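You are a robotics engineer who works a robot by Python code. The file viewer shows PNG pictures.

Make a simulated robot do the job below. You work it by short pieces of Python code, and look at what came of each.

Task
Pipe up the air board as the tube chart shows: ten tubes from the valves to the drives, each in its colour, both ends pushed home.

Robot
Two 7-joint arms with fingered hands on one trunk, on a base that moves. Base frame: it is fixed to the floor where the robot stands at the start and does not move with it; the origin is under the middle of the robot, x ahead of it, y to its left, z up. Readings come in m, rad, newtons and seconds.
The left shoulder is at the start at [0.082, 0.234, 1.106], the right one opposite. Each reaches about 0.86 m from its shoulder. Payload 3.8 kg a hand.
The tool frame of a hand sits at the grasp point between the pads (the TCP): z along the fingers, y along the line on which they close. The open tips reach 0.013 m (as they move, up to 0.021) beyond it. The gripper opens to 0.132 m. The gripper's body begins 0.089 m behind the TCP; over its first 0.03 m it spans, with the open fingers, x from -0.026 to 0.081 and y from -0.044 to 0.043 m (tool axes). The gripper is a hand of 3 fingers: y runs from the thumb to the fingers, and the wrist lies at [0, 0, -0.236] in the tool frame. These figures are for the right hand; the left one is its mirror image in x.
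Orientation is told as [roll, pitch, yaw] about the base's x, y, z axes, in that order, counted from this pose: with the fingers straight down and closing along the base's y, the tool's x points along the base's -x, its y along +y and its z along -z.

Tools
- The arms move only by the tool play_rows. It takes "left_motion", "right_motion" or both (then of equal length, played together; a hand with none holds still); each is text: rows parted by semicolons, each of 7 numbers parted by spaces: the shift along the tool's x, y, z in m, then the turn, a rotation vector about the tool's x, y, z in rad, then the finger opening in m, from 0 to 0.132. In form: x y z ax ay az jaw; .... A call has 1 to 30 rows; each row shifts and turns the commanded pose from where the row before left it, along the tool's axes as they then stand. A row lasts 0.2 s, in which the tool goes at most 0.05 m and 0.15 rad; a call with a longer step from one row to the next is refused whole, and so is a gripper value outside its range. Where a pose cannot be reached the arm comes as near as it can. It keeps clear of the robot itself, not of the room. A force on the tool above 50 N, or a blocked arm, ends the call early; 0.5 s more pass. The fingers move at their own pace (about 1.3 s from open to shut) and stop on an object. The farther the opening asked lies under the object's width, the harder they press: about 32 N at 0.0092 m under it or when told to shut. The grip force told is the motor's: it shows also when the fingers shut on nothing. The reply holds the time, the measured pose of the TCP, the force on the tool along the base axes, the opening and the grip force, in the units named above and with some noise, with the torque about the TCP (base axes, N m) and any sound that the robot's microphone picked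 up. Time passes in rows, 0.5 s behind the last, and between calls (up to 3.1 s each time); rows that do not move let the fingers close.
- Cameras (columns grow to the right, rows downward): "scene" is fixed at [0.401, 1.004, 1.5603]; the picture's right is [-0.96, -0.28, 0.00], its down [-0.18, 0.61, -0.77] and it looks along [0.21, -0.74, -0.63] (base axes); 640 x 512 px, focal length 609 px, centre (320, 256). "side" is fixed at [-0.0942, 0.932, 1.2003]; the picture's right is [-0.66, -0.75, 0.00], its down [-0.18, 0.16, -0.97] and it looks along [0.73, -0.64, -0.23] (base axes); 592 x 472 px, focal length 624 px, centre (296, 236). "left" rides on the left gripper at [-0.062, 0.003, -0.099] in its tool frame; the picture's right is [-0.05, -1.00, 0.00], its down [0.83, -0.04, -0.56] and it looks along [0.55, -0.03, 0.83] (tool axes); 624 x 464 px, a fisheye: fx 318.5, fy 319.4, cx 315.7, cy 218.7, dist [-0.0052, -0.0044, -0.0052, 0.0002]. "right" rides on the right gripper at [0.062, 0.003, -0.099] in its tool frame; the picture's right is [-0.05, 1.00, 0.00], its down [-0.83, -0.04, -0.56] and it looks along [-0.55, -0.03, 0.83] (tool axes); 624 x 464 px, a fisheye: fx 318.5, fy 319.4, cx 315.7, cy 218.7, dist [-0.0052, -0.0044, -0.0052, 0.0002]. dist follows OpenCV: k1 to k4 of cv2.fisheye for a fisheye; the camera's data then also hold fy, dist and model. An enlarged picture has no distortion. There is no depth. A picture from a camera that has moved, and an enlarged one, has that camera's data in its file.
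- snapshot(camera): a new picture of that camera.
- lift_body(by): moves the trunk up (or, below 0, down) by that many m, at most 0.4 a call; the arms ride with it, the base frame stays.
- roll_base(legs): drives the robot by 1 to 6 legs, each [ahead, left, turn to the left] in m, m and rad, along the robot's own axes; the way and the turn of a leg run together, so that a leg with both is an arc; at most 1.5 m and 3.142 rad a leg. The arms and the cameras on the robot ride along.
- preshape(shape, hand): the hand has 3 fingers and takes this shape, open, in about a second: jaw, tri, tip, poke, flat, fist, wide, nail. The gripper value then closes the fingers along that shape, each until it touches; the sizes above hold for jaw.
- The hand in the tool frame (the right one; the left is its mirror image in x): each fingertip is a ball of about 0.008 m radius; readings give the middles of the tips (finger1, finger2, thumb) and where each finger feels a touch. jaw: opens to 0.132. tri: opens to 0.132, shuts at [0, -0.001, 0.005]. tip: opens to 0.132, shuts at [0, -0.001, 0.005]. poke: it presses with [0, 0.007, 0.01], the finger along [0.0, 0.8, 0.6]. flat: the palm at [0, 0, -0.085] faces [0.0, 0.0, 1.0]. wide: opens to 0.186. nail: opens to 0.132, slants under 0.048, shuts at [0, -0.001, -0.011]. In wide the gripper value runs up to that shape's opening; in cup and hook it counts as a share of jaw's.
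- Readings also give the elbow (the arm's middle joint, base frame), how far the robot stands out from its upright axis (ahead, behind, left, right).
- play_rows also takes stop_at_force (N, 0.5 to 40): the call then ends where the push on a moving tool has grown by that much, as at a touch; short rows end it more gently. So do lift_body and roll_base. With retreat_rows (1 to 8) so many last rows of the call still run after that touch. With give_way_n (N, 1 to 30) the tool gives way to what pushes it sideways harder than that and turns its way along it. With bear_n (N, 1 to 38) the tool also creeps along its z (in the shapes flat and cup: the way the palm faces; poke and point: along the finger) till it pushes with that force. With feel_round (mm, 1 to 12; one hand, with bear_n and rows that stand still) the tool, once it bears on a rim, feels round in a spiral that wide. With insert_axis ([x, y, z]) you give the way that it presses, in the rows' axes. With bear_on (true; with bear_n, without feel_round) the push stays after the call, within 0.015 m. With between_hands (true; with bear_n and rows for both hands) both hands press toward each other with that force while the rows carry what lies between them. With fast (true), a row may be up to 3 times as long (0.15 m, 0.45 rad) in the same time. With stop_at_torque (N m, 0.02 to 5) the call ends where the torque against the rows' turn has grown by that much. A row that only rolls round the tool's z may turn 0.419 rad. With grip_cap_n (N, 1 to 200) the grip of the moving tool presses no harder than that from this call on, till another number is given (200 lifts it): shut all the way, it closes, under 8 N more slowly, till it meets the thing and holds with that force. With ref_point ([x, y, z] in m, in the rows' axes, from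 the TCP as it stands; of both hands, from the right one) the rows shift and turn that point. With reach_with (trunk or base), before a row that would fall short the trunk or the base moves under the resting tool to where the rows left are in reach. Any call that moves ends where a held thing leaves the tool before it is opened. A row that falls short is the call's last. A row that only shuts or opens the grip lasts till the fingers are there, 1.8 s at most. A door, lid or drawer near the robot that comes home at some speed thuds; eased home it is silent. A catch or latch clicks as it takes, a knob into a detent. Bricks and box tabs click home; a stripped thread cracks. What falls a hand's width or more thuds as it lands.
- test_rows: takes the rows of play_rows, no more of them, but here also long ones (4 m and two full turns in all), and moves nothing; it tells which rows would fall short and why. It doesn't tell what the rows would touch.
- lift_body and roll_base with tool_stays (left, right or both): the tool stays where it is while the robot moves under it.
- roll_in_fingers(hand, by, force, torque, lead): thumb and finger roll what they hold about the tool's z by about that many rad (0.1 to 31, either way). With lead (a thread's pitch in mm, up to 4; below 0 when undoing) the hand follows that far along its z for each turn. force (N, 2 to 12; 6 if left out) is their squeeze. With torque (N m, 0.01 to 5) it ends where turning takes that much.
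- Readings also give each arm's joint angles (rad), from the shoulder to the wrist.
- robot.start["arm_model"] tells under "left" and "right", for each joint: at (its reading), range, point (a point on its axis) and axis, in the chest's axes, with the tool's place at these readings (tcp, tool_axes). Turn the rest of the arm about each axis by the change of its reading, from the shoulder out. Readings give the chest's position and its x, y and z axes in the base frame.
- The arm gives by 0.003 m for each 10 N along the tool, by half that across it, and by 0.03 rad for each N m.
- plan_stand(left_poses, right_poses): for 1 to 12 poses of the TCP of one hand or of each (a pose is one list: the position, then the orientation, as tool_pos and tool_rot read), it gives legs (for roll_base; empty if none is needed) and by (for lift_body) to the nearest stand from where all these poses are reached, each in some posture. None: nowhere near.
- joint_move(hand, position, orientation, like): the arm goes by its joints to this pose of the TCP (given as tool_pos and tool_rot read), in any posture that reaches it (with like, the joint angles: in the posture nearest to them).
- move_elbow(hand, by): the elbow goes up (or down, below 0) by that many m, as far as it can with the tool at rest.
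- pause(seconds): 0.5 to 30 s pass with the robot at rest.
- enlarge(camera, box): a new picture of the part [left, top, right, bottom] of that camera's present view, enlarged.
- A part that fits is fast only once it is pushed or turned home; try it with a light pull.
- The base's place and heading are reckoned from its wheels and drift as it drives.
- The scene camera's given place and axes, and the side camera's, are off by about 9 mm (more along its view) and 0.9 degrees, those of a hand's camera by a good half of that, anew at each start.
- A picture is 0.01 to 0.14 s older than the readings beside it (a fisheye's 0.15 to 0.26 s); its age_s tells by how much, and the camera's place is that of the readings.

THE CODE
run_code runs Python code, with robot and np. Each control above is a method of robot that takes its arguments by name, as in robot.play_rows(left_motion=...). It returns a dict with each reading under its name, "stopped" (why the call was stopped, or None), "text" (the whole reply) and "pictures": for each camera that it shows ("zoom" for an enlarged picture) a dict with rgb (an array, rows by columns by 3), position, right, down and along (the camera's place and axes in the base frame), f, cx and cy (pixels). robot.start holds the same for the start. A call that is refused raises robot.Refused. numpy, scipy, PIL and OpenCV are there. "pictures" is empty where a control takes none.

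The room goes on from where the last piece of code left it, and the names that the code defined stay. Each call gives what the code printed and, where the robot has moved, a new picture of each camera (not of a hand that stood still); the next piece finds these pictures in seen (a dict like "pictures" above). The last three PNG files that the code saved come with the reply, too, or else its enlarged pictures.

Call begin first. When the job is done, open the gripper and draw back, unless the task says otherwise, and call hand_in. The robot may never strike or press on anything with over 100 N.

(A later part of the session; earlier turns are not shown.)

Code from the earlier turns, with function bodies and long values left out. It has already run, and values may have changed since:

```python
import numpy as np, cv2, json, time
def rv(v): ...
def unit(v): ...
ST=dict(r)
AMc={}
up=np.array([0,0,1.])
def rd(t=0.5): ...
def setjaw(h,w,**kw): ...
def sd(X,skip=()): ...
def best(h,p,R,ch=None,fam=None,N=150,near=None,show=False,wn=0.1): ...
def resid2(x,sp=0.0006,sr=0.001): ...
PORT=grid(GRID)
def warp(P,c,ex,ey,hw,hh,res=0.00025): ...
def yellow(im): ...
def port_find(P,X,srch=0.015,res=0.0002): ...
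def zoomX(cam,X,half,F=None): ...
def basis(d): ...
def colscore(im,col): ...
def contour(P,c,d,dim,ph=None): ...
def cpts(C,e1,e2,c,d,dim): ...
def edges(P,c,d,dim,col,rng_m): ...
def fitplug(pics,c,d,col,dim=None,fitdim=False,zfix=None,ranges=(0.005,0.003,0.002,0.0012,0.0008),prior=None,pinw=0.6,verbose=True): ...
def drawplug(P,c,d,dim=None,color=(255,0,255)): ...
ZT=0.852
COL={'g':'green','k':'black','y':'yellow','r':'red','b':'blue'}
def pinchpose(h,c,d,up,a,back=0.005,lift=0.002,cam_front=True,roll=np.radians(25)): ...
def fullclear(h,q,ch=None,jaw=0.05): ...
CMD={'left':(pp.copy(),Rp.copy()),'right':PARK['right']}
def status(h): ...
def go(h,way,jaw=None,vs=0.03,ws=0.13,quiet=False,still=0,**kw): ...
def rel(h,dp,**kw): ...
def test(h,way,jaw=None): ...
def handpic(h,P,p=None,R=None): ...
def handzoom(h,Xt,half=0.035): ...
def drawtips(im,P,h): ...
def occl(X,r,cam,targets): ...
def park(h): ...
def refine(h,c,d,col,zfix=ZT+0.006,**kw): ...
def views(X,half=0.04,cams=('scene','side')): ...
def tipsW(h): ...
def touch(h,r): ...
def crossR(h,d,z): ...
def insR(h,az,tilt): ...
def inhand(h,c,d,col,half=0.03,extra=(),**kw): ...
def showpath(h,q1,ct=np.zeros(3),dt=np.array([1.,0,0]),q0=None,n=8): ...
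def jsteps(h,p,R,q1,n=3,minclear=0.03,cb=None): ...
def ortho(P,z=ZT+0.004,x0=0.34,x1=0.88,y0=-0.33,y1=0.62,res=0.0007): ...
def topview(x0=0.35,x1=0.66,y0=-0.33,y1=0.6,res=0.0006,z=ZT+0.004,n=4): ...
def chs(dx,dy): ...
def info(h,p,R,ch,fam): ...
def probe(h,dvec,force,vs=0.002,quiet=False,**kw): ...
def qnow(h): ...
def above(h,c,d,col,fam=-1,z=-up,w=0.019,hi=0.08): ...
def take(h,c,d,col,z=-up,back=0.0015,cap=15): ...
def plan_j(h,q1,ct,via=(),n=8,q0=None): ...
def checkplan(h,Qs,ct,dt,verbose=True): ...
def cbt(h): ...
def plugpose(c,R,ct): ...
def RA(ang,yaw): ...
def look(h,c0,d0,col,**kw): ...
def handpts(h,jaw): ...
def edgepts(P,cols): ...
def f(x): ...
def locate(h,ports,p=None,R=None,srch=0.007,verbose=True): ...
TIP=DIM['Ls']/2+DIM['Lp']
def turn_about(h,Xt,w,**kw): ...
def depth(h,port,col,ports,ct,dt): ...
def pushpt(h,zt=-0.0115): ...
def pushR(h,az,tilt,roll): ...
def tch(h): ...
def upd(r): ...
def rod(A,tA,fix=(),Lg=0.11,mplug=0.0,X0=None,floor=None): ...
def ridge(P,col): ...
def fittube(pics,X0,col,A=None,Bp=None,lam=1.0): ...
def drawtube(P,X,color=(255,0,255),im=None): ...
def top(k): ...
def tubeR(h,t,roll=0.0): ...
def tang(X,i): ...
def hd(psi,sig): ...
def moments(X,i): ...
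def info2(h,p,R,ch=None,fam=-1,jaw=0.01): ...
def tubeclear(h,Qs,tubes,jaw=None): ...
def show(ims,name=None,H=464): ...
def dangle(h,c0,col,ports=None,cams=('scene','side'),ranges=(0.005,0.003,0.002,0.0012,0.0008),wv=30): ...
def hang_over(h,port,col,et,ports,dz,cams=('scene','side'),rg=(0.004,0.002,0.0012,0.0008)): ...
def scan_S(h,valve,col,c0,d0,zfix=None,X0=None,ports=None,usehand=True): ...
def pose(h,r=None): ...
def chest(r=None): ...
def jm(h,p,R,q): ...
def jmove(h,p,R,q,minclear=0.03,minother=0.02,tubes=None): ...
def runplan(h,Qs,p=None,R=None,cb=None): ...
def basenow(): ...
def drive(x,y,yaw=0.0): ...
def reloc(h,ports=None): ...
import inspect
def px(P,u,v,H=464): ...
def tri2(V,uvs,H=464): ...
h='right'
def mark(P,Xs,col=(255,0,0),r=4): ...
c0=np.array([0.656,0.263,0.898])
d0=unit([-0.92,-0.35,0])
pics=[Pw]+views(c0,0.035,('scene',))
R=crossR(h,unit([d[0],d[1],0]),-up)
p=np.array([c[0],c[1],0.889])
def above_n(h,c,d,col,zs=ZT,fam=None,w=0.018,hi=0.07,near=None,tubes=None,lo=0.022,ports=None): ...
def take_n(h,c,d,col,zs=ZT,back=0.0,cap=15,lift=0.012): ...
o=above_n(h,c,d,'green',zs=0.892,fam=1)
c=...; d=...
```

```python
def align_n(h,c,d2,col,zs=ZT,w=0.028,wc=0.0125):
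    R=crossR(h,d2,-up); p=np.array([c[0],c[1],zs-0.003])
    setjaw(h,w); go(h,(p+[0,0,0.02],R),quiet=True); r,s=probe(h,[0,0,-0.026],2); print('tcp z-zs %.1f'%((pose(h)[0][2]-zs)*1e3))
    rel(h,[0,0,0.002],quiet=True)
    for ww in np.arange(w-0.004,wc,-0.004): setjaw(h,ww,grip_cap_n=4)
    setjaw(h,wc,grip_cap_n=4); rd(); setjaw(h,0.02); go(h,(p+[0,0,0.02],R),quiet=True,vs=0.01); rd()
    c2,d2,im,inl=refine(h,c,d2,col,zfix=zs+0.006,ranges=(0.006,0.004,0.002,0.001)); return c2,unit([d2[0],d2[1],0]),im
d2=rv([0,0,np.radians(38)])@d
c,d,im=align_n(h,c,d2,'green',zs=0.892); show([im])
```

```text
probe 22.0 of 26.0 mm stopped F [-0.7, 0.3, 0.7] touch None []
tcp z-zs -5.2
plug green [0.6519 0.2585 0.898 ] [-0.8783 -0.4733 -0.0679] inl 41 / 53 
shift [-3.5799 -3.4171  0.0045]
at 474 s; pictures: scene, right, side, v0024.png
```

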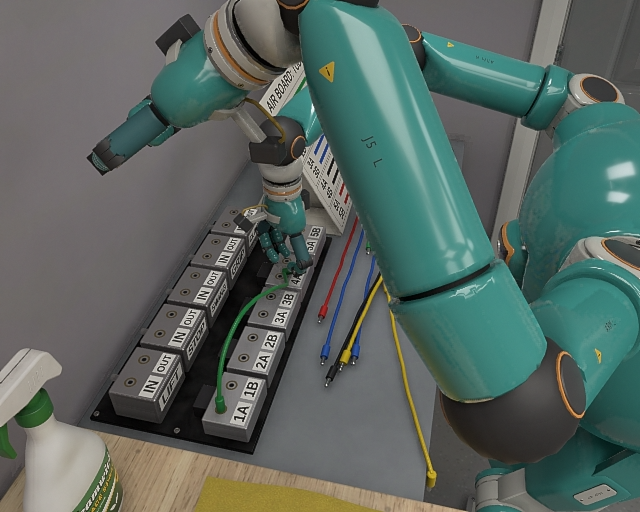

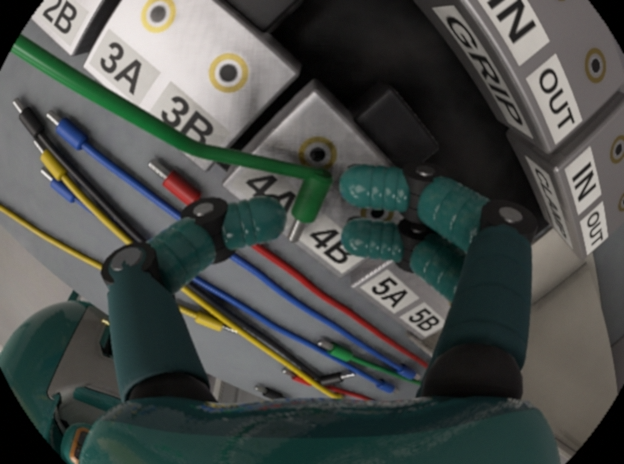

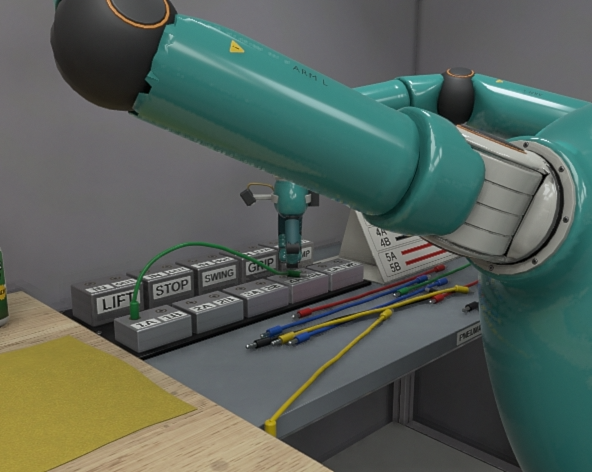

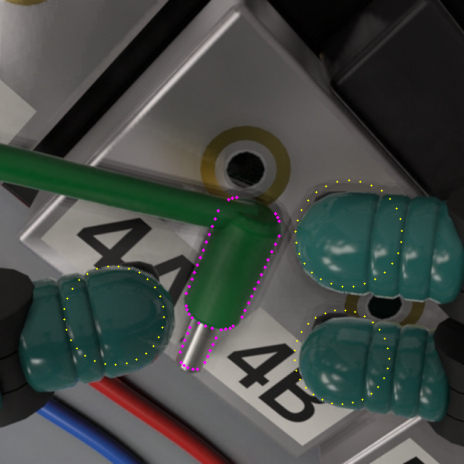

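```python
d2=rv([0,0,np.radians(12)])@d
o=take_n(h,c,d2,'green',zs=0.892,back=0.0005)
if o: ct,dt,ims=o; show(ims+[v['rgb'] for v in views(c+[0,0,0.012],0.04)],H=400)
```

```text
probe 16.4 of 24.0 mm stopped F [-0.1, 0.3, 0.7] touch None []
tips z-zs [5.8 5.  6.2] tcp z-zs -5.7
w 0.0072 14.6 [[0.0119, 0.0108, -0.0106], [-0.0119, 0.0105, -0.0107], [0.0, -0.0118, -0.0127]] [[0.0092, 0.0076, -0.0093], [-0.0107, 0.0056, -0.0095], [0.0001, -0.0061, -0.0104]]
plug green [-0.0031 -0.0003 -0.0081] [-0.9969 -0.0235 -0.0751] inl 29 / 36
at 481 s; pictures: scene, right, side, v0025.png
```

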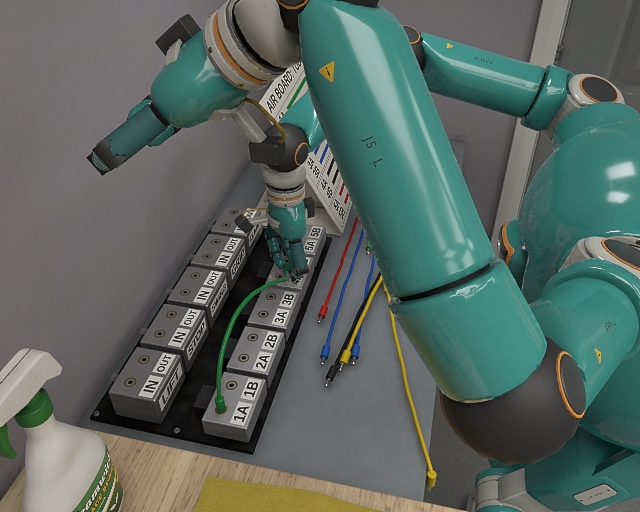

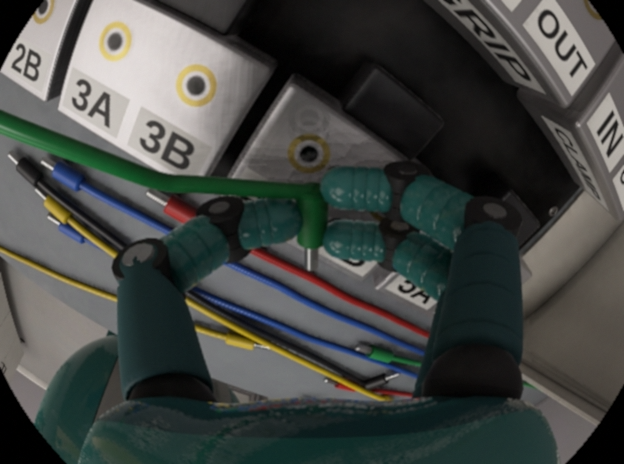

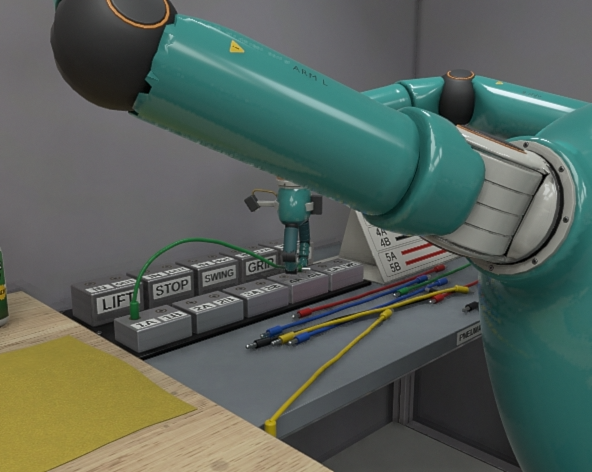

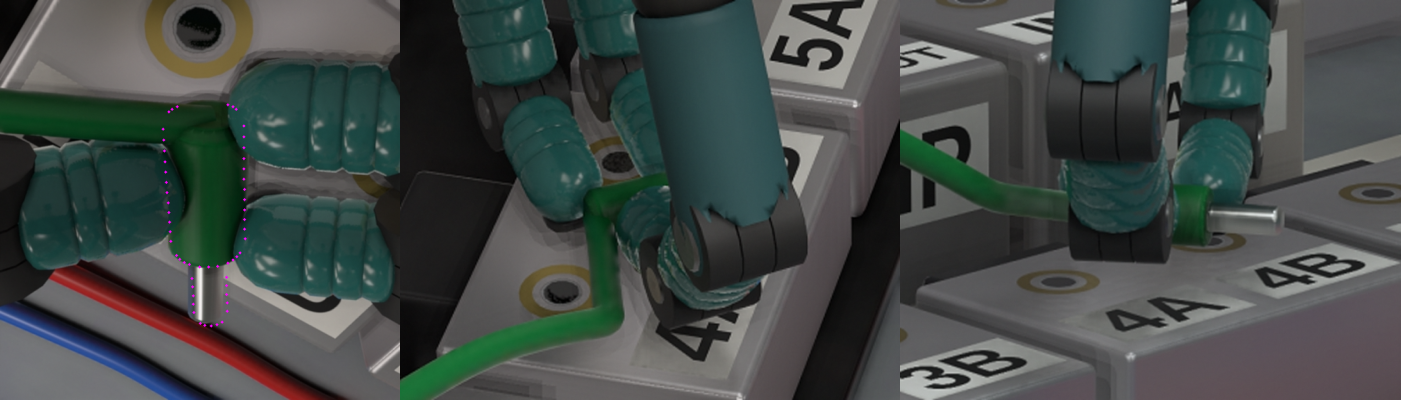

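```python
rel(h,[0,0.01,0.04],vs=0.015,quiet=True)
port='STOP_OUT'
Ri=insR(h,14,7); pi_,_=plugpose(PORT[port]+[0,0,0.026+0.03],Ri,ct)
qi=best(h,pi_-[0,0,0.03],Ri,fam=1,show=True,near=qnow(h),wn=0.02); q1=best(h,pi_,Ri,fam=1,near=qi,wn=0.2,show=True)
Qs=plan_j(h,q1,ct,via=[[0.70,0.34,0.99]],n=8); print(checkplan(h,Qs,ct,dt))
```

```text
right [ 2.31  0.   -2.13  1.16 -2.7   1.12  0.72] marg 0.16 clear 0.048 elbow [0.49 0.14 1.15]
right [ 2.35  0.05 -2.07  1.21 -2.69  1.12  0.66] marg 0.17 clear 0.061 elbow [0.49 0.13 1.16]
[ 2.36  0.44 -1.61  1.33 -1.37  1.42 -0.84] [0.662 0.286 0.957] pin [-0.82 -0.56 -0.07] z [ 0.21 -0.06 -0.98] clr 0.049 valves other 0.236
[ 2.42  0.39 -1.65  1.38 -1.54  1.4  -0.62] [0.675 0.304 0.968] pin [-0.83 -0.51 -0.24] z [ 0.42 -0.1  -0.9 ] clr 0.057 valves other 0.220
[ 2.46  0.33 -1.7   1.42 -1.72  1.37 -0.41] [0.687 0.322 0.979] pin [-0.78 -0.46 -0.43] z [ 0.6 -0.1 -0.8] clr 0.063 valves other 0.219
[ 2.5   0.28 -1.76  1.46 -1.9   1.35 -0.2 ] [0.7  0.34 0.99] pin [-0.68 -0.41 -0.61] z [ 0.75 -0.07 -0.66] clr 0.071 valves other 0.220
[ 2.48  0.22 -1.83  1.44 -2.09  1.31  0.02] [0.723 0.36  0.984] pin [-0.56 -0.33 -0.76] z [ 0.85 -0.02 -0.52] clr 0.065 drives other 0.224
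[ 2.45  0.16 -1.91  1.39 -2.29  1.25  0.23] [0.745 0.38  0.979] pin [-0.43 -0.24 -0.87] z [ 0.92  0.06 -0.39] clr 0.054 drives other 0.224
[ 2.41  0.11 -1.99  1.32 -2.49  1.19  0.45] [0.768 0.4   0.973] pin [-0.31 -0.14 -0.94] z [ 0.96  0.15 -0.25] clr 0.045 drives other 0.234
[ 2.35  0.05 -2.07  1.21 -2.69  1.12  0.66] [0.791 0.42  0.968] pin [-0.2  -0.02 -0.98] z [ 0.96  0.24 -0.12] clr 0.036 drives other 0.255
(np.float64(0.03581262092375446), np.float64(0.2193045545745527))
at 482 s; pictures: scene, right, side
```

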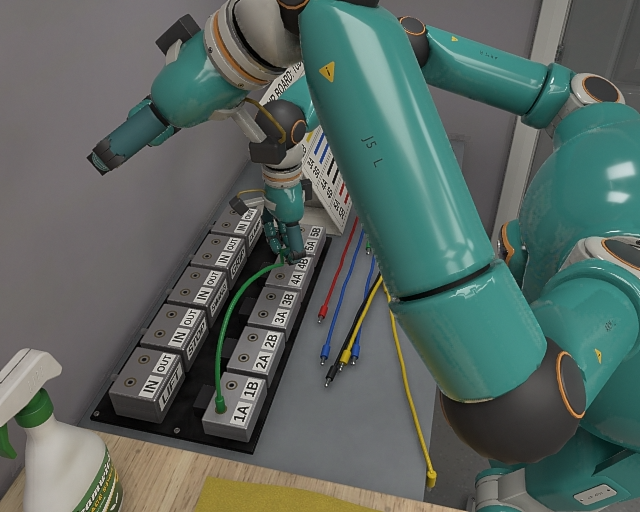

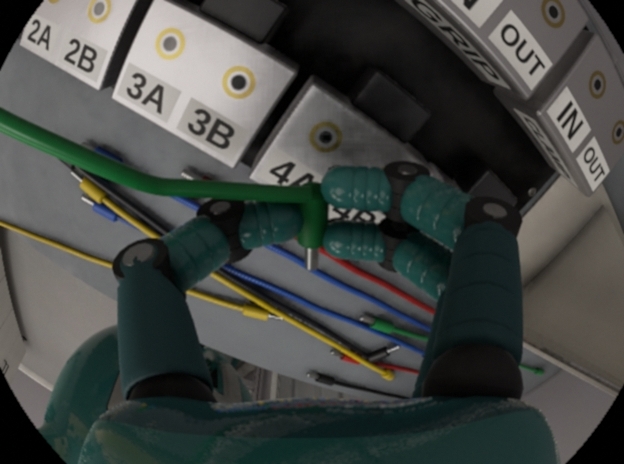

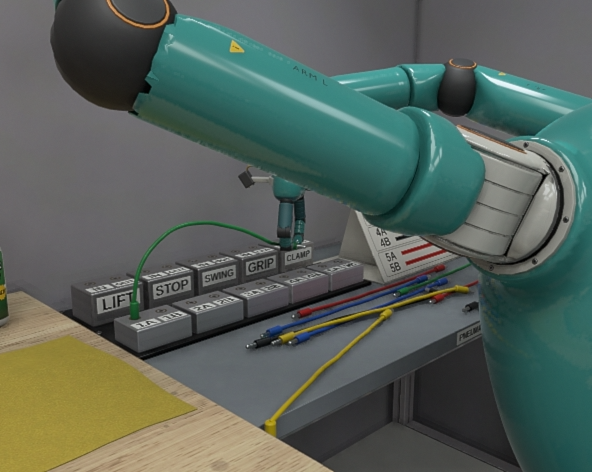

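```python
ok=runplan(h,Qs,pi_,Ri); rd()
NB=lambda port:[k for k in PORT if np.linalg.norm(PORT[k]-PORT[port])<0.15 and k not in FILLED]
FILLED={'1A'}
def aim(h,port,col,ct,dt,extra=('scene','side'),ports=None,verbose=True):
    pt,Rt=locate(h,ports or NB(port),verbose=verbose)
    P=handpic(h,handzoom(h,ct+0.008*dt,0.03),pt,Rt); c0=pt+Rt@ct; pics=[P]+views(c0+0.005*Rt@dt,0.03,extra)
    c,d,_,inl=fitplug(pics,c0,Rt@dt,col,ranges=(0.003,0.002,0.0012,0.0008),verbose=False)
    ct2,dt2=Rt.T@(c-pt),Rt.T@d; e=c+TIP*d-PORT[port]
    if verbose: print('ct',np.round(ct2*1e3,1),'dt',np.round(dt2,3),'tip-port',np.round(e*1e3,1),'d',np.round(d,3),'inl',inl)
    return ct2,dt2,e,d,[drawplug(Q,c,d) for Q in pics]
ct,dt,e,dW,ims=aim(h,port,'green',ct,dt); show(ims,H=400)
```

```text
right at [0.8    0.4236 0.971 ] cmd-meas [-0.8 -1.4 -1. ] 0.2deg F [0.5, -0.4, 0.1] w 0.0062 g 10.1 q [ 2.32  0.07 -2.03  1.21 -2.72  1.13  0.63]
locate [('STOP_OUT', 0.92), ('SWING_IN', 0.89), ('GRIP_IN', 0.94)] dp [ 1.3 -1.4  0.9] dr [ 0.01 -0.01 -0.05] res 0.08
ct [-2.5 -0.2 -8.6] dt [-0.995 -0.102  0.009] tip-port [-2.   2.  32.6] d [-0.133  0.071 -0.989] inl 41
at 490 s; pictures: scene, right, side, v0026.png
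```

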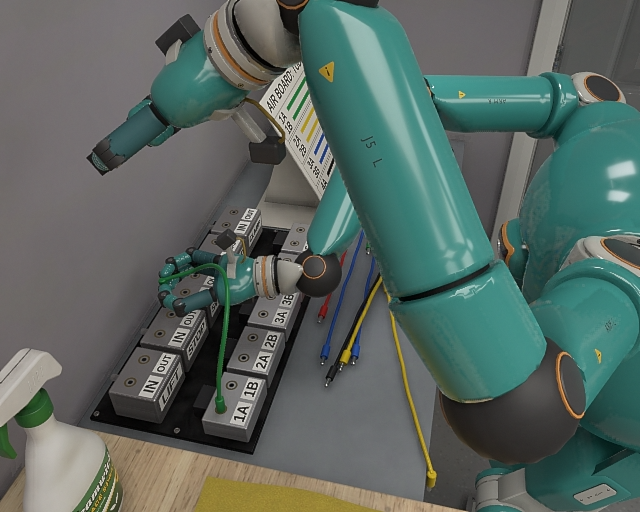

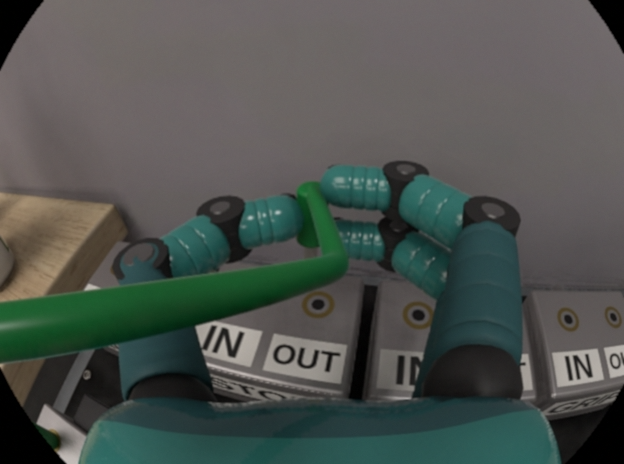

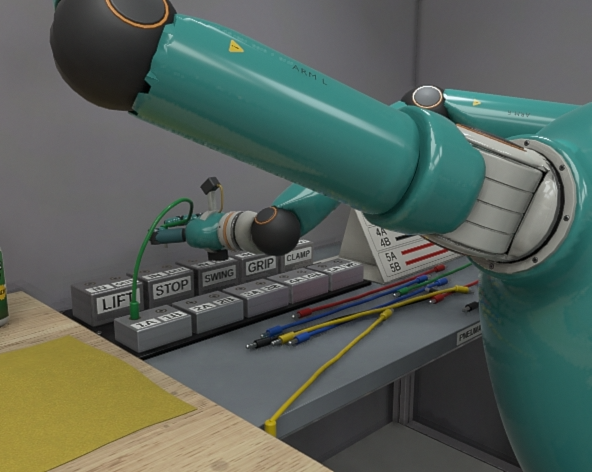

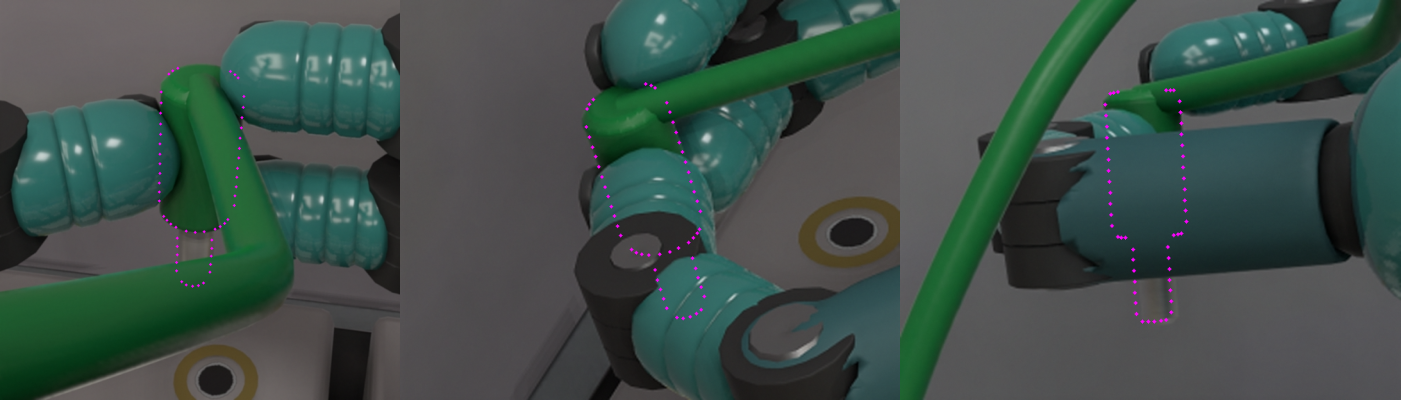

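```python
def upright(h,ct,dt,mintilt):
    """turn the hand about the pin tip so that the plug stands upright, the hand pointing down by at least mintilt"""
    p,R=CMD[h]; d=R@dt; w=np.cross(d,-up); w=unit(w)*np.arcsin(min(np.linalg.norm(w),1)); R2=rv(w)@R
    tl=np.degrees(np.arcsin(-R2[2,2]))
    if tl<mintilt: R2=rv(np.radians(mintilt-tl)*unit(np.cross(up,R2[:,2])))@R2
    Xt=ct+TIP*dt; return p+R@Xt-R2@Xt,R2
p2,R2=upright(h,ct,dt,6)
go(h,(p2-e+[0,0,0.005],R2),vs=0.01,quiet=True); rd()
ct,dt,e,dW,ims=aim(h,port,'green',ct,dt); show(ims,H=400); status(h)
```

```text
locate [('GRIP_IN', 0.92)] dp [ 1.6 -0.4  0.8] dr [-0.05 -0.01  0.04] res 0.02
ct [-2.2  1.1 -7.8] dt [-0.998  0.034  0.051] tip-port [ 2.6 -4.4  5.3] d [-0.022 -0.145 -0.989] inl 35
right at [0.8    0.4235 0.9435] cmd-meas [ 0.1 -0.7 -0.8] 0.2deg F [-0.1, 0.1, 0.3] w 0.0062 g 10.9 q [ 2.28  0.01 -2.09  1.15 -2.74  1.14  0.58]
at 492 s; pictures: scene, right, side, v0027.png
```

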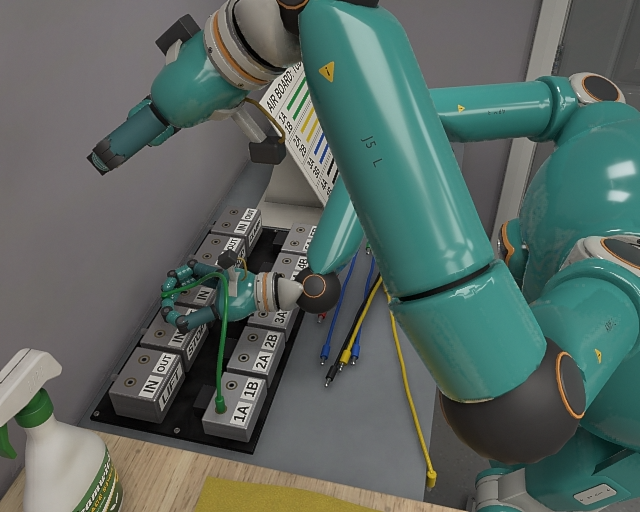

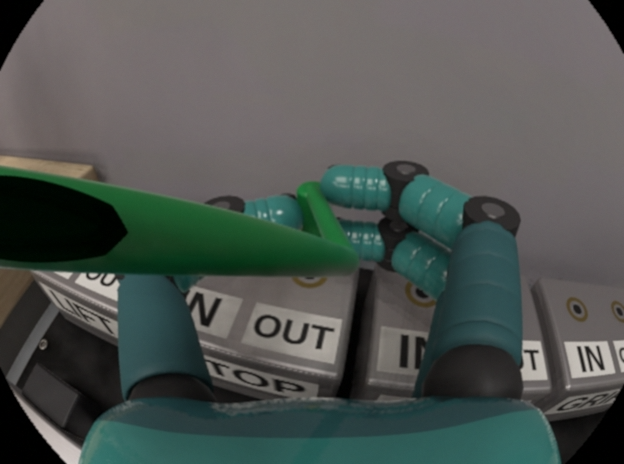

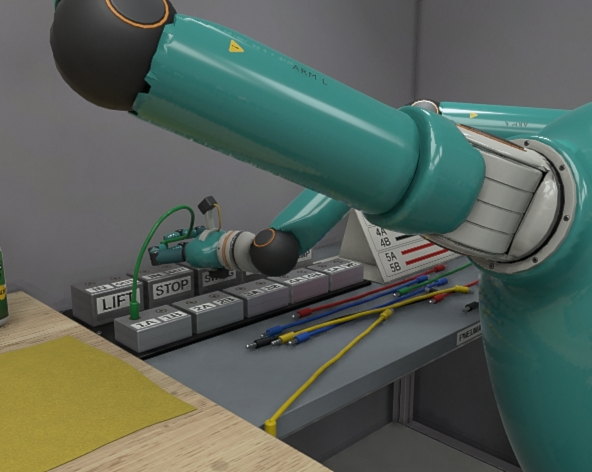

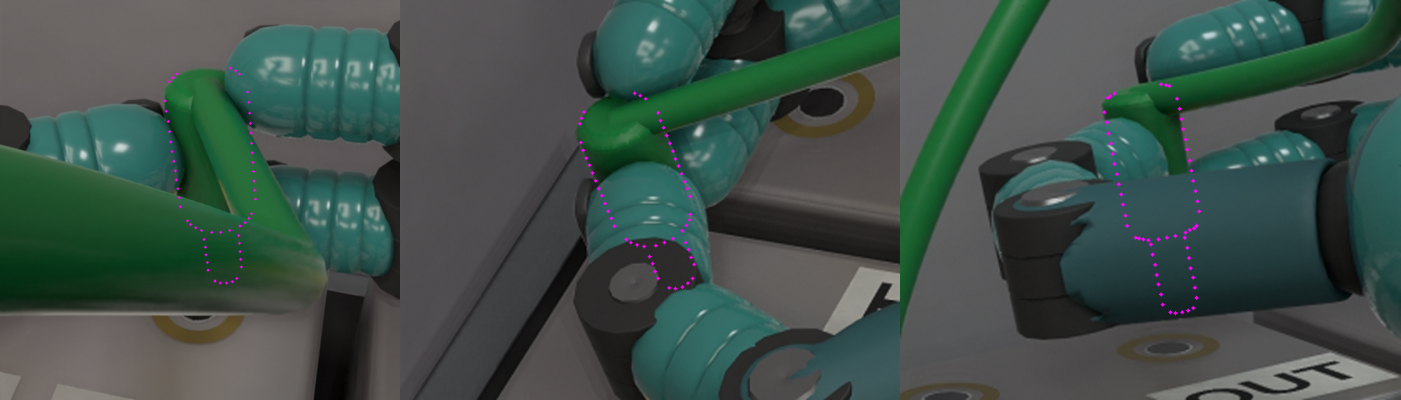

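```python
ct=np.array([-0.0025,-0.0002,-0.0086]); dt=unit([-0.995,-0.102,0.009])
rel(h,[0,0,0.035],vs=0.015,quiet=True); rd()
ct2,dt2,e,dW,ims=aim(h,port,'green',ct,dt); show(ims,H=500); status(h)
```

```text
locate [('LIFT_IN', 0.7), ('STOP_OUT', 0.91), ('SWING_IN', 0.92), ('GRIP_IN', 0.92)] dp [ 1.4 -1.7  2.3] dr [ 0.21 -0.01 -0.05] res 0.07
ct [-2.7 -0.1 -8.5] dt [-0.996 -0.09  -0.018] tip-port [-1.6 -0.6 39.6] d [-0.119 -0.037 -0.992] inl 48
right at [0.7995 0.4248 0.9769] cmd-meas [ 0.6 -2.   0.8] 0.2deg F [0.7, -0.4, -0.6] w 0.0062 g 10.3 q [ 2.34  0.06 -2.05  1.2  -2.7   1.14  0.54]
at 493 s; pictures: scene, right, side, v0028.png
```

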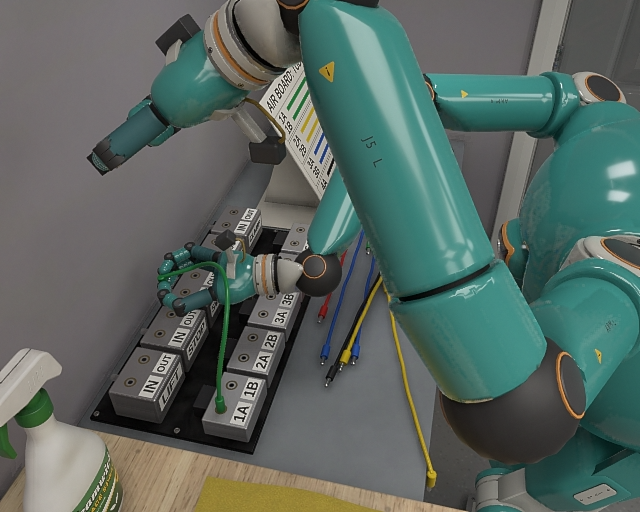

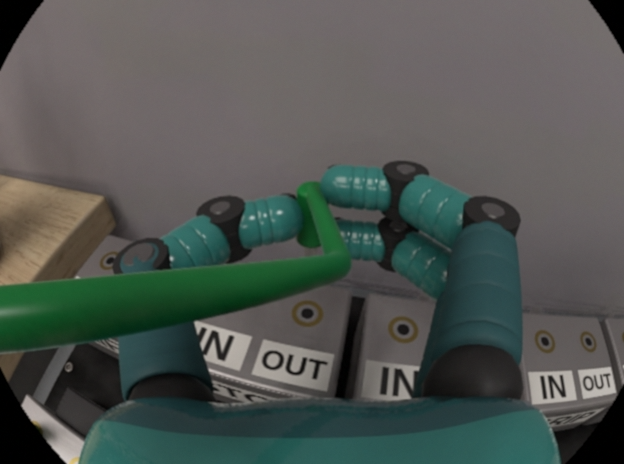

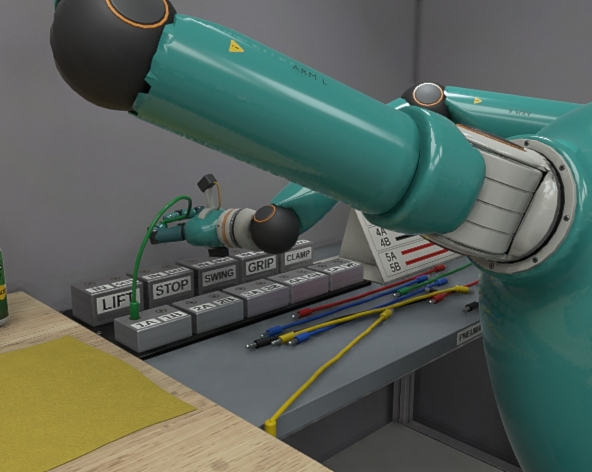

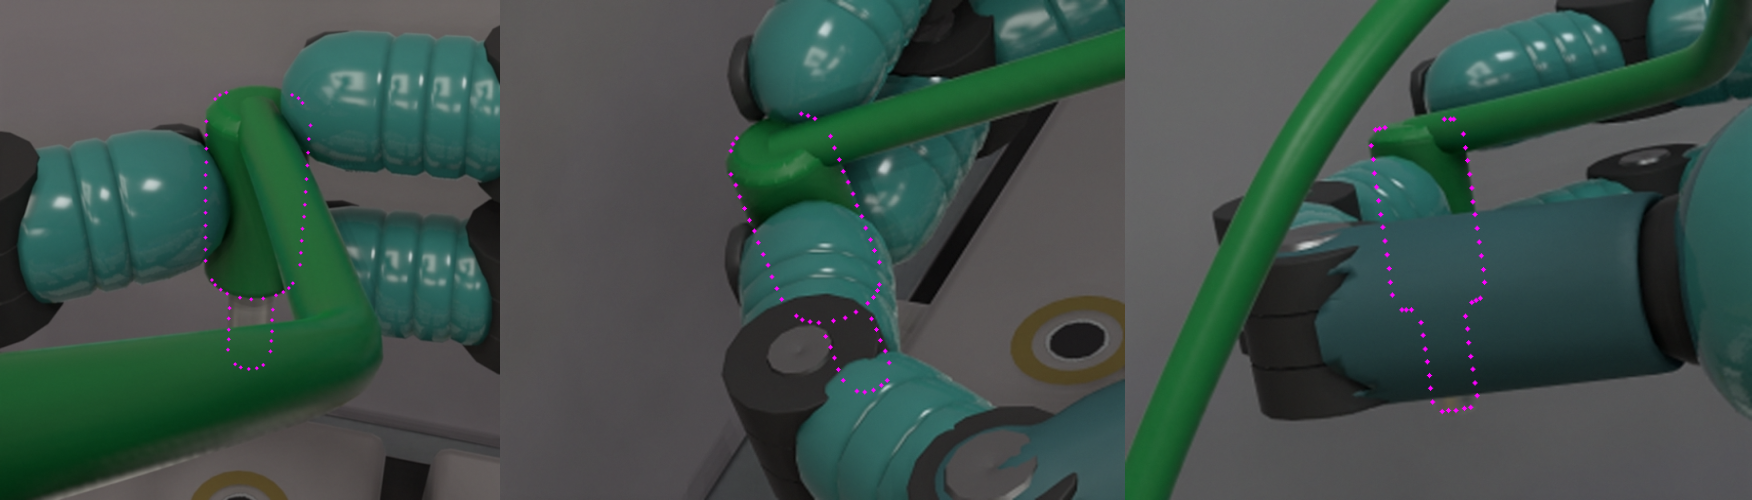

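```python
ct=(ct+ct2)/2; dt=unit(dt+dt2)
rel(h,-e+[-0.0002,0,0.004],vs=0.015,quiet=True); rd(1.0); F0=np.array(ST[h+'_wrist_force']); z0=pose(h)[0][2]
for i in range(7):
    r,s=probe(h,[0,0,-0.002],4,vs=0.001,quiet=True); r=rd(); print(i,'%.1f'%((z0-pose(h)[0][2])*1e3),np.round(np.array(ST[h+'_wrist_force'])-F0,1),ST[h+'_grip_width'],touch(h,r))
    if ST[h+'_wrist_force'][2]-F0[2]>4: break
V=views(PORT[port]+[0,0,0.012],0.03); show([handzoom(h,ct+0.008*dt,0.03)['rgb']]+[v['rgb'] for v in V],H=400)
```

```text
0 1.6 [0.2 0.4 0.5] 0.0061 [[0.0074, 0.0067, -0.0087], [-0.0108, 0.0051, -0.0086], [-0.0009, -0.0056, -0.0098]]
1 4.8 [-0.1 -0.1  1.1] 0.0061 [[0.0079, 0.007, -0.0091], [-0.0112, 0.0051, -0.0085], [-0.0014, -0.0062, -0.0097]]
2 7.3 [-1.8  1.   0.6] 0.0061 [[0.0081, 0.0072, -0.0088], [-0.0111, 0.0052, -0.01], [-0.0014, -0.0056, -0.0101]]
3 6.7 [-0.5 -0.6  4.7] 0.0054 [[0.0084, 0.0072, -0.0092], [-0.0112, 0.005, -0.009], [-0.0019, -0.0062, -0.0099]]
at 501 s; pictures: scene, right, side, v0029.png
```

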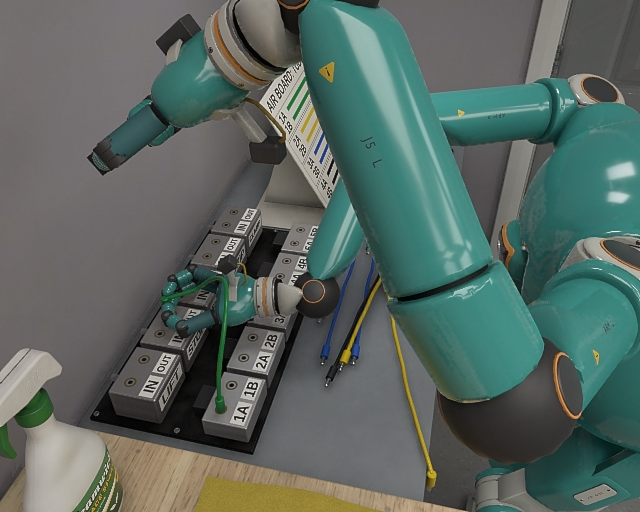

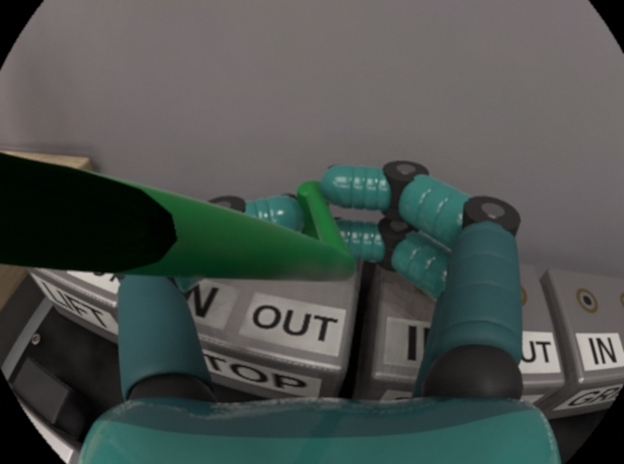

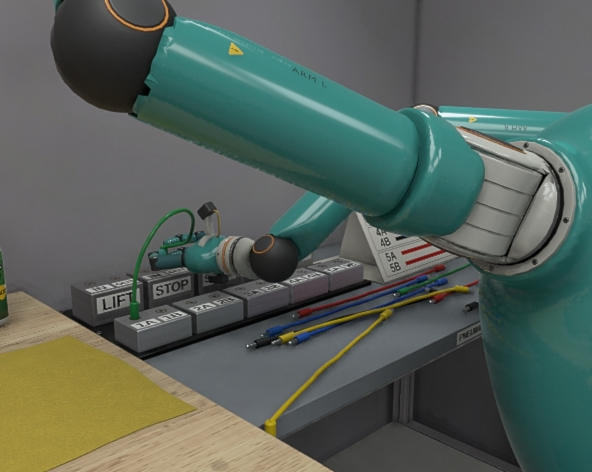

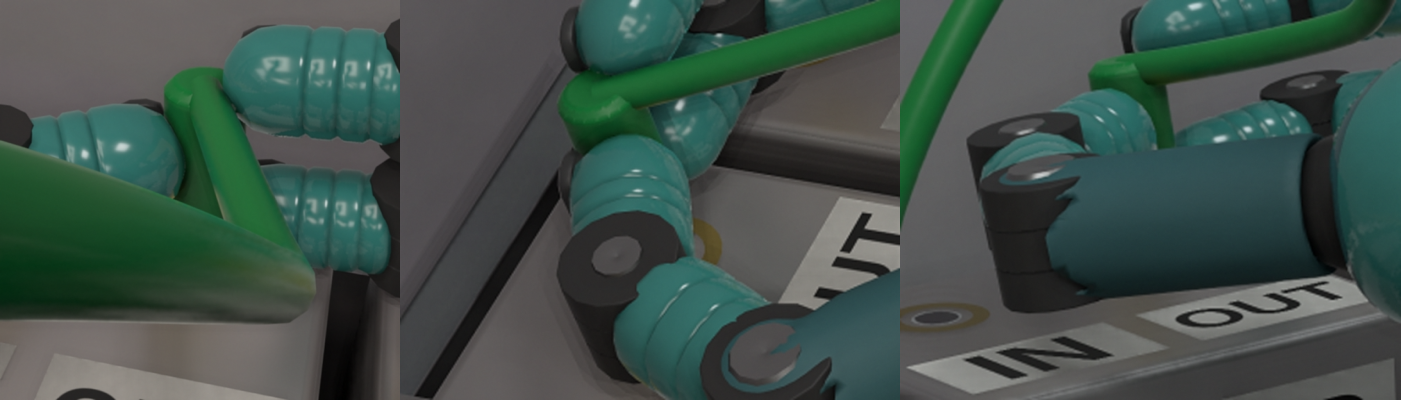

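```python
print([k for k in ST if k.startswith('right')]); print(r['text'])
for i in range(5):
    rel(h,[0,0,-0.001],quiet=True,vs=0.001); r=rd(); print(i,'%.1f'%((z0-pose(h)[0][2])*1e3),np.round(np.array(ST[h+'_wrist_force'])-F0,1),ST.get(h+'_wrist_torque'),ST[h+'_grip_width'],np.round(np.array([t if t else [np.nan]*3 for t in touch(h,r)])*1e3,1).tolist())
    if ST[h+'_wrist_force'][2]-F0[2]>7: break
V=views(PORT[port]+[0,0,0.012],0.03); show([handzoom(h,ct+0.008*dt,0.03)['rgb']]+[v['rgb'] for v in V],H=400)
```

```text
['right_tool_pos', 'right_tool_rot', 'right_wrist_force', 'right_mean force', 'right_ft_torque', 'right_grip_width', 'right_grasp_force', 'right_shape', 'right_fingertips', 'right_joint angles', 'right_elbow', "right joints allow a turn about the tool's z of", 'right_touch']
t: 500.7
left_tool_pos: [0.6766, 0.5999, 1.3153]
left_tool_rot: [-0.006, 0.895, 3.047]
left_wrist_force: [0.1, 0.0, 0.2]
left_mean force: [-0.01, 0.19, -0.07]
left_ft_torque: [-0.01, -0.02, 0.01]
left_grip_width: 0.028
left_grasp_force: 0.0
left_shape: nail
left_fingertips: [[-0.0122, 0.0232, -0.0112], [0.012, 0.0223, -0.0117], [0.0005, -0.024, -0.012]]
left_joint angles: [2.257, 1.663, -0.831, 1.548, 1.576, -1.627, -1.197]
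left_elbow: [0.335, 0.7117, 1.2308]
right_tool_pos: [0.8032, 0.4235, 0.935]
right_tool_rot: [0.762, 1.425, -2.142]
right_wrist_force: [-0.3, -1.4, 4.0]
right_mean force: [0.26, -0.91, 2.94]
right_ft_torque: [-0.06, 0.03, -0.01]
right_grip_width: 0.0054
right_grasp_force: 14.8
right_shape: nail
right_fingertips: [[0.0119, 0.0108, -0.0106], [-0.0125, 0.0105, -0.0114], [-0.0001, -0.0113, -0.0119]]
right_touch: [[0.0084, 0.0072, -0.0092], [-0.0112, 0.005, -0.009], [-0.0019, -0.0062, -0.0099]]
right_joint angles: [2.271, -0.003, -2.105, 1.131, -2.74, 1.136, 0.592]
right_elbow: [0.4915, 0.1392, 1.1314]
trunk travel left (down, up): [-0.393, 0.089]
robot x, y, heading: [0.1324, 0.2034, -0.001]
stands out: [0.674, 0.28, 0.575, 0.317]
chest position: [0.1715, 0.2011, 1.0927]
chest axes: [[0.9076, -0.0001, -0.4199], [0.0002, 1.0, 0.0002], [0.4199, -0.0002, 0.9076]]
0 6.9 [0.  0.5 5. ] None 0.0053 [[8.1, 6.9, -9.0], [-11.5, 5.1, -9.5], [-1.7, -5.9, -9.4]]
1 9.0 [-0.9  0.6  5.3] None 0.0054 [[8.4, 7.0, -8.8], [-11.9, 5.0, -9.3], [-1.4, -6.2, -9.7]]
2 9.3 [-1.  -0.2  7.6] None 0.0054 [[8.6, 7.2, -9.0], [-10.3, 5.4, -8.6], [-1.0, -6.5, -10.2]]
at 504 s; pictures: scene, side, v0030.png
```

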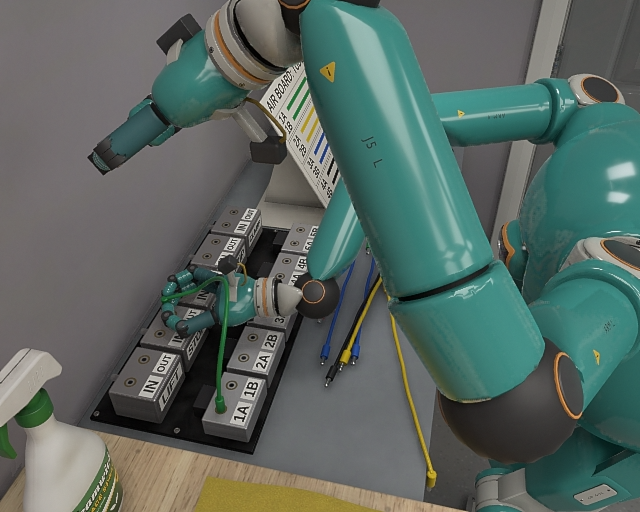

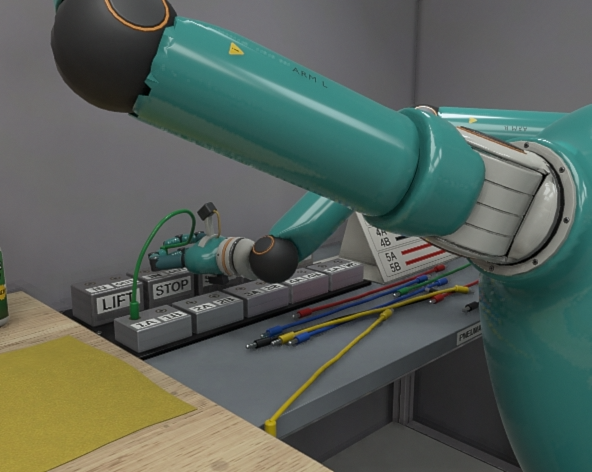

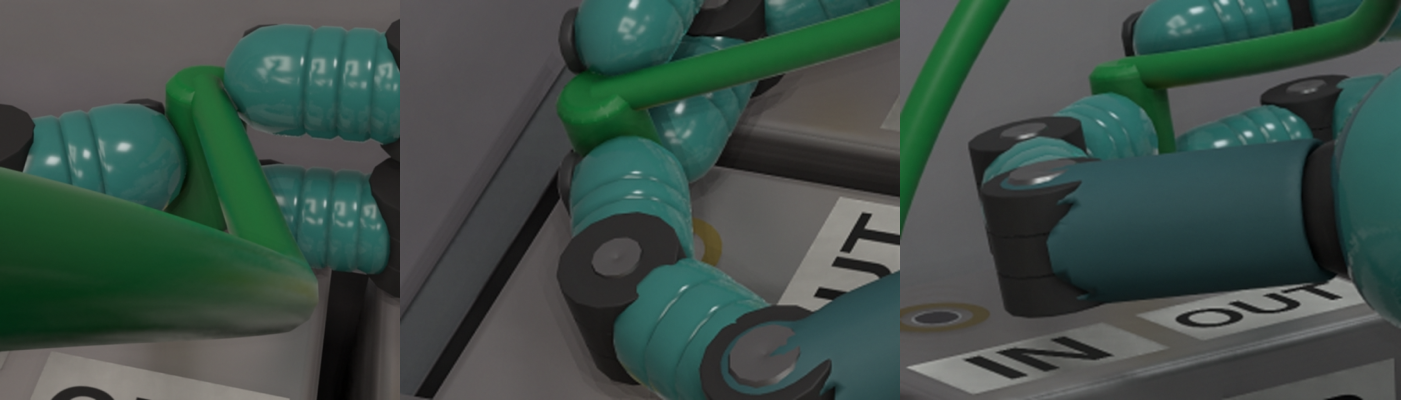

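```python
V=views(PORT[port]+[0,0,0.03],0.022)
c0=PORT[port]+[0,0,0.025]-np.array([dW[0],dW[1],0])*0.026
c,d,_,inl=fitplug(V,c0,dW,'green',ranges=(0.003,0.002,0.001,0.0008),prior=lambda c,d:(d-dW)*60)
print('tip-port',np.round((c+TIP*d-PORT[port])*1e3,1),'top',np.round((c-0.012*d-PORT[port])*1e3,1), ST[h+'_ft_torque'],ST[h+'_mean force'])
pt,Rt=locate(h,['GRIP_IN','GRIP_OUT','SWING_OUT']); print('by hand',np.round((pt+Rt@(ct+TIP*dt)-PORT[port])*1e3,1))
show([drawplug(P,c,d) for P in V],H=500)
```

```text
plug green [0.7946 0.4213 0.9344] [-0.1196 -0.0376 -0.9921] inl 33 / 36 
tip-port [ 0.5 -0.1 -3.5] top [ 5.1  1.4 34.4] [-0.04, 0.11, 0.0] [-0.41, -0.14, 6.76]
locate [('GRIP_IN', 0.88)] dp [ 1.6 -1.   2.6] dr [-0.08 -0.    0.04] res 0.02
by hand [ 0.3  0.1 -4.6]
at 504 s; pictures: v0031.png
```

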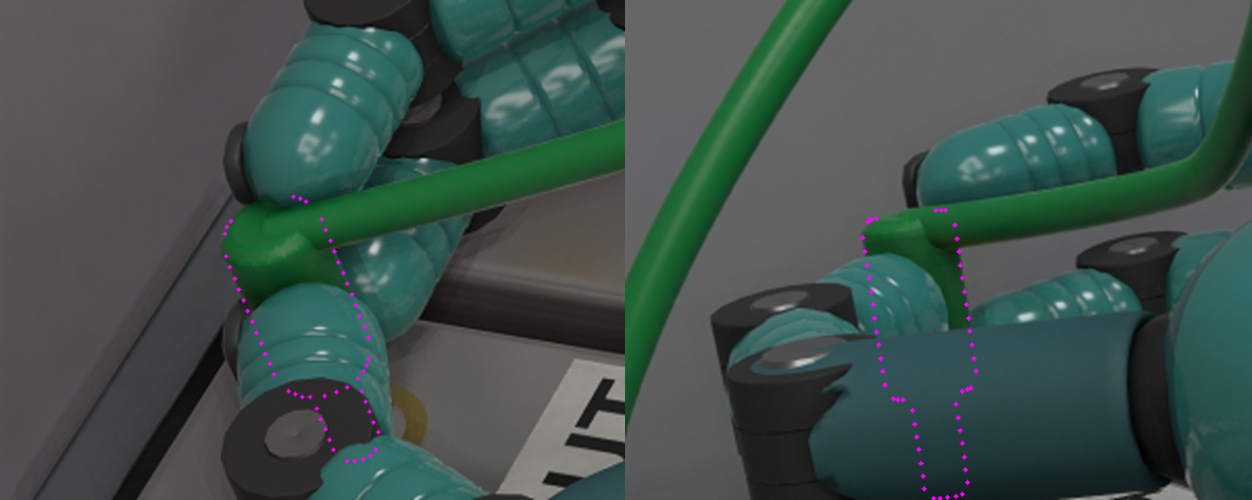

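```python
def ft(h,t=0.8):
    r=rd(t); return np.array(ST[h+'_mean force']),np.array(ST[h+'_ft_torque'])
Xt=ct+(TIP-0.002)*dt
for i in range(3):
    ax=unit(np.cross(CMD[h][1]@dt,-up)); turn_about(h,Xt,np.radians(1.5)*ax,quiet=True,ws=0.02); F,T=ft(h); print(i,'z %.1f'%((z0-pose(h)[0][2])*1e3),F,T,ST[h+'_grip_width'])
    if np.linalg.norm(T)>0.35: break
V=views(PORT[port]+[0,0,0.03],0.022)
c,d,_,inl=fitplug(V,c,CMD[h][1]@dt,'green',ranges=(0.003,0.002,0.001,0.0008),prior=lambda c,d:((c+0.024*d-PORT[port])*2000)[:2])
print('tip-port',np.round((c+TIP*d-PORT[port])*1e3,1))
show([drawplug(P,c,d) for P in V]+[views(np.array([0.67,0.39,0.91]),0.06,('side',))[0]['rgb']],H=400)
```

```text
0 z 7.6 [-1.   -0.82  5.9 ] [-0.04  0.12  0.01] 0.0054
1 z 7.6 [-0.9  -0.84  5.61] [-0.01  0.07  0.  ] 0.0054
2 z 8.8 [-0.86 -0.82  5.08] [-0.03  0.1   0.02] 0.0054
plug green [0.794  0.4205 0.9331] [ 0.0762 -0.0037 -0.9971] inl 26 / 38 
tip-port [ 5.1 -0.  -4.9]
at 508 s; pictures: scene, right, side, v0032.png
```

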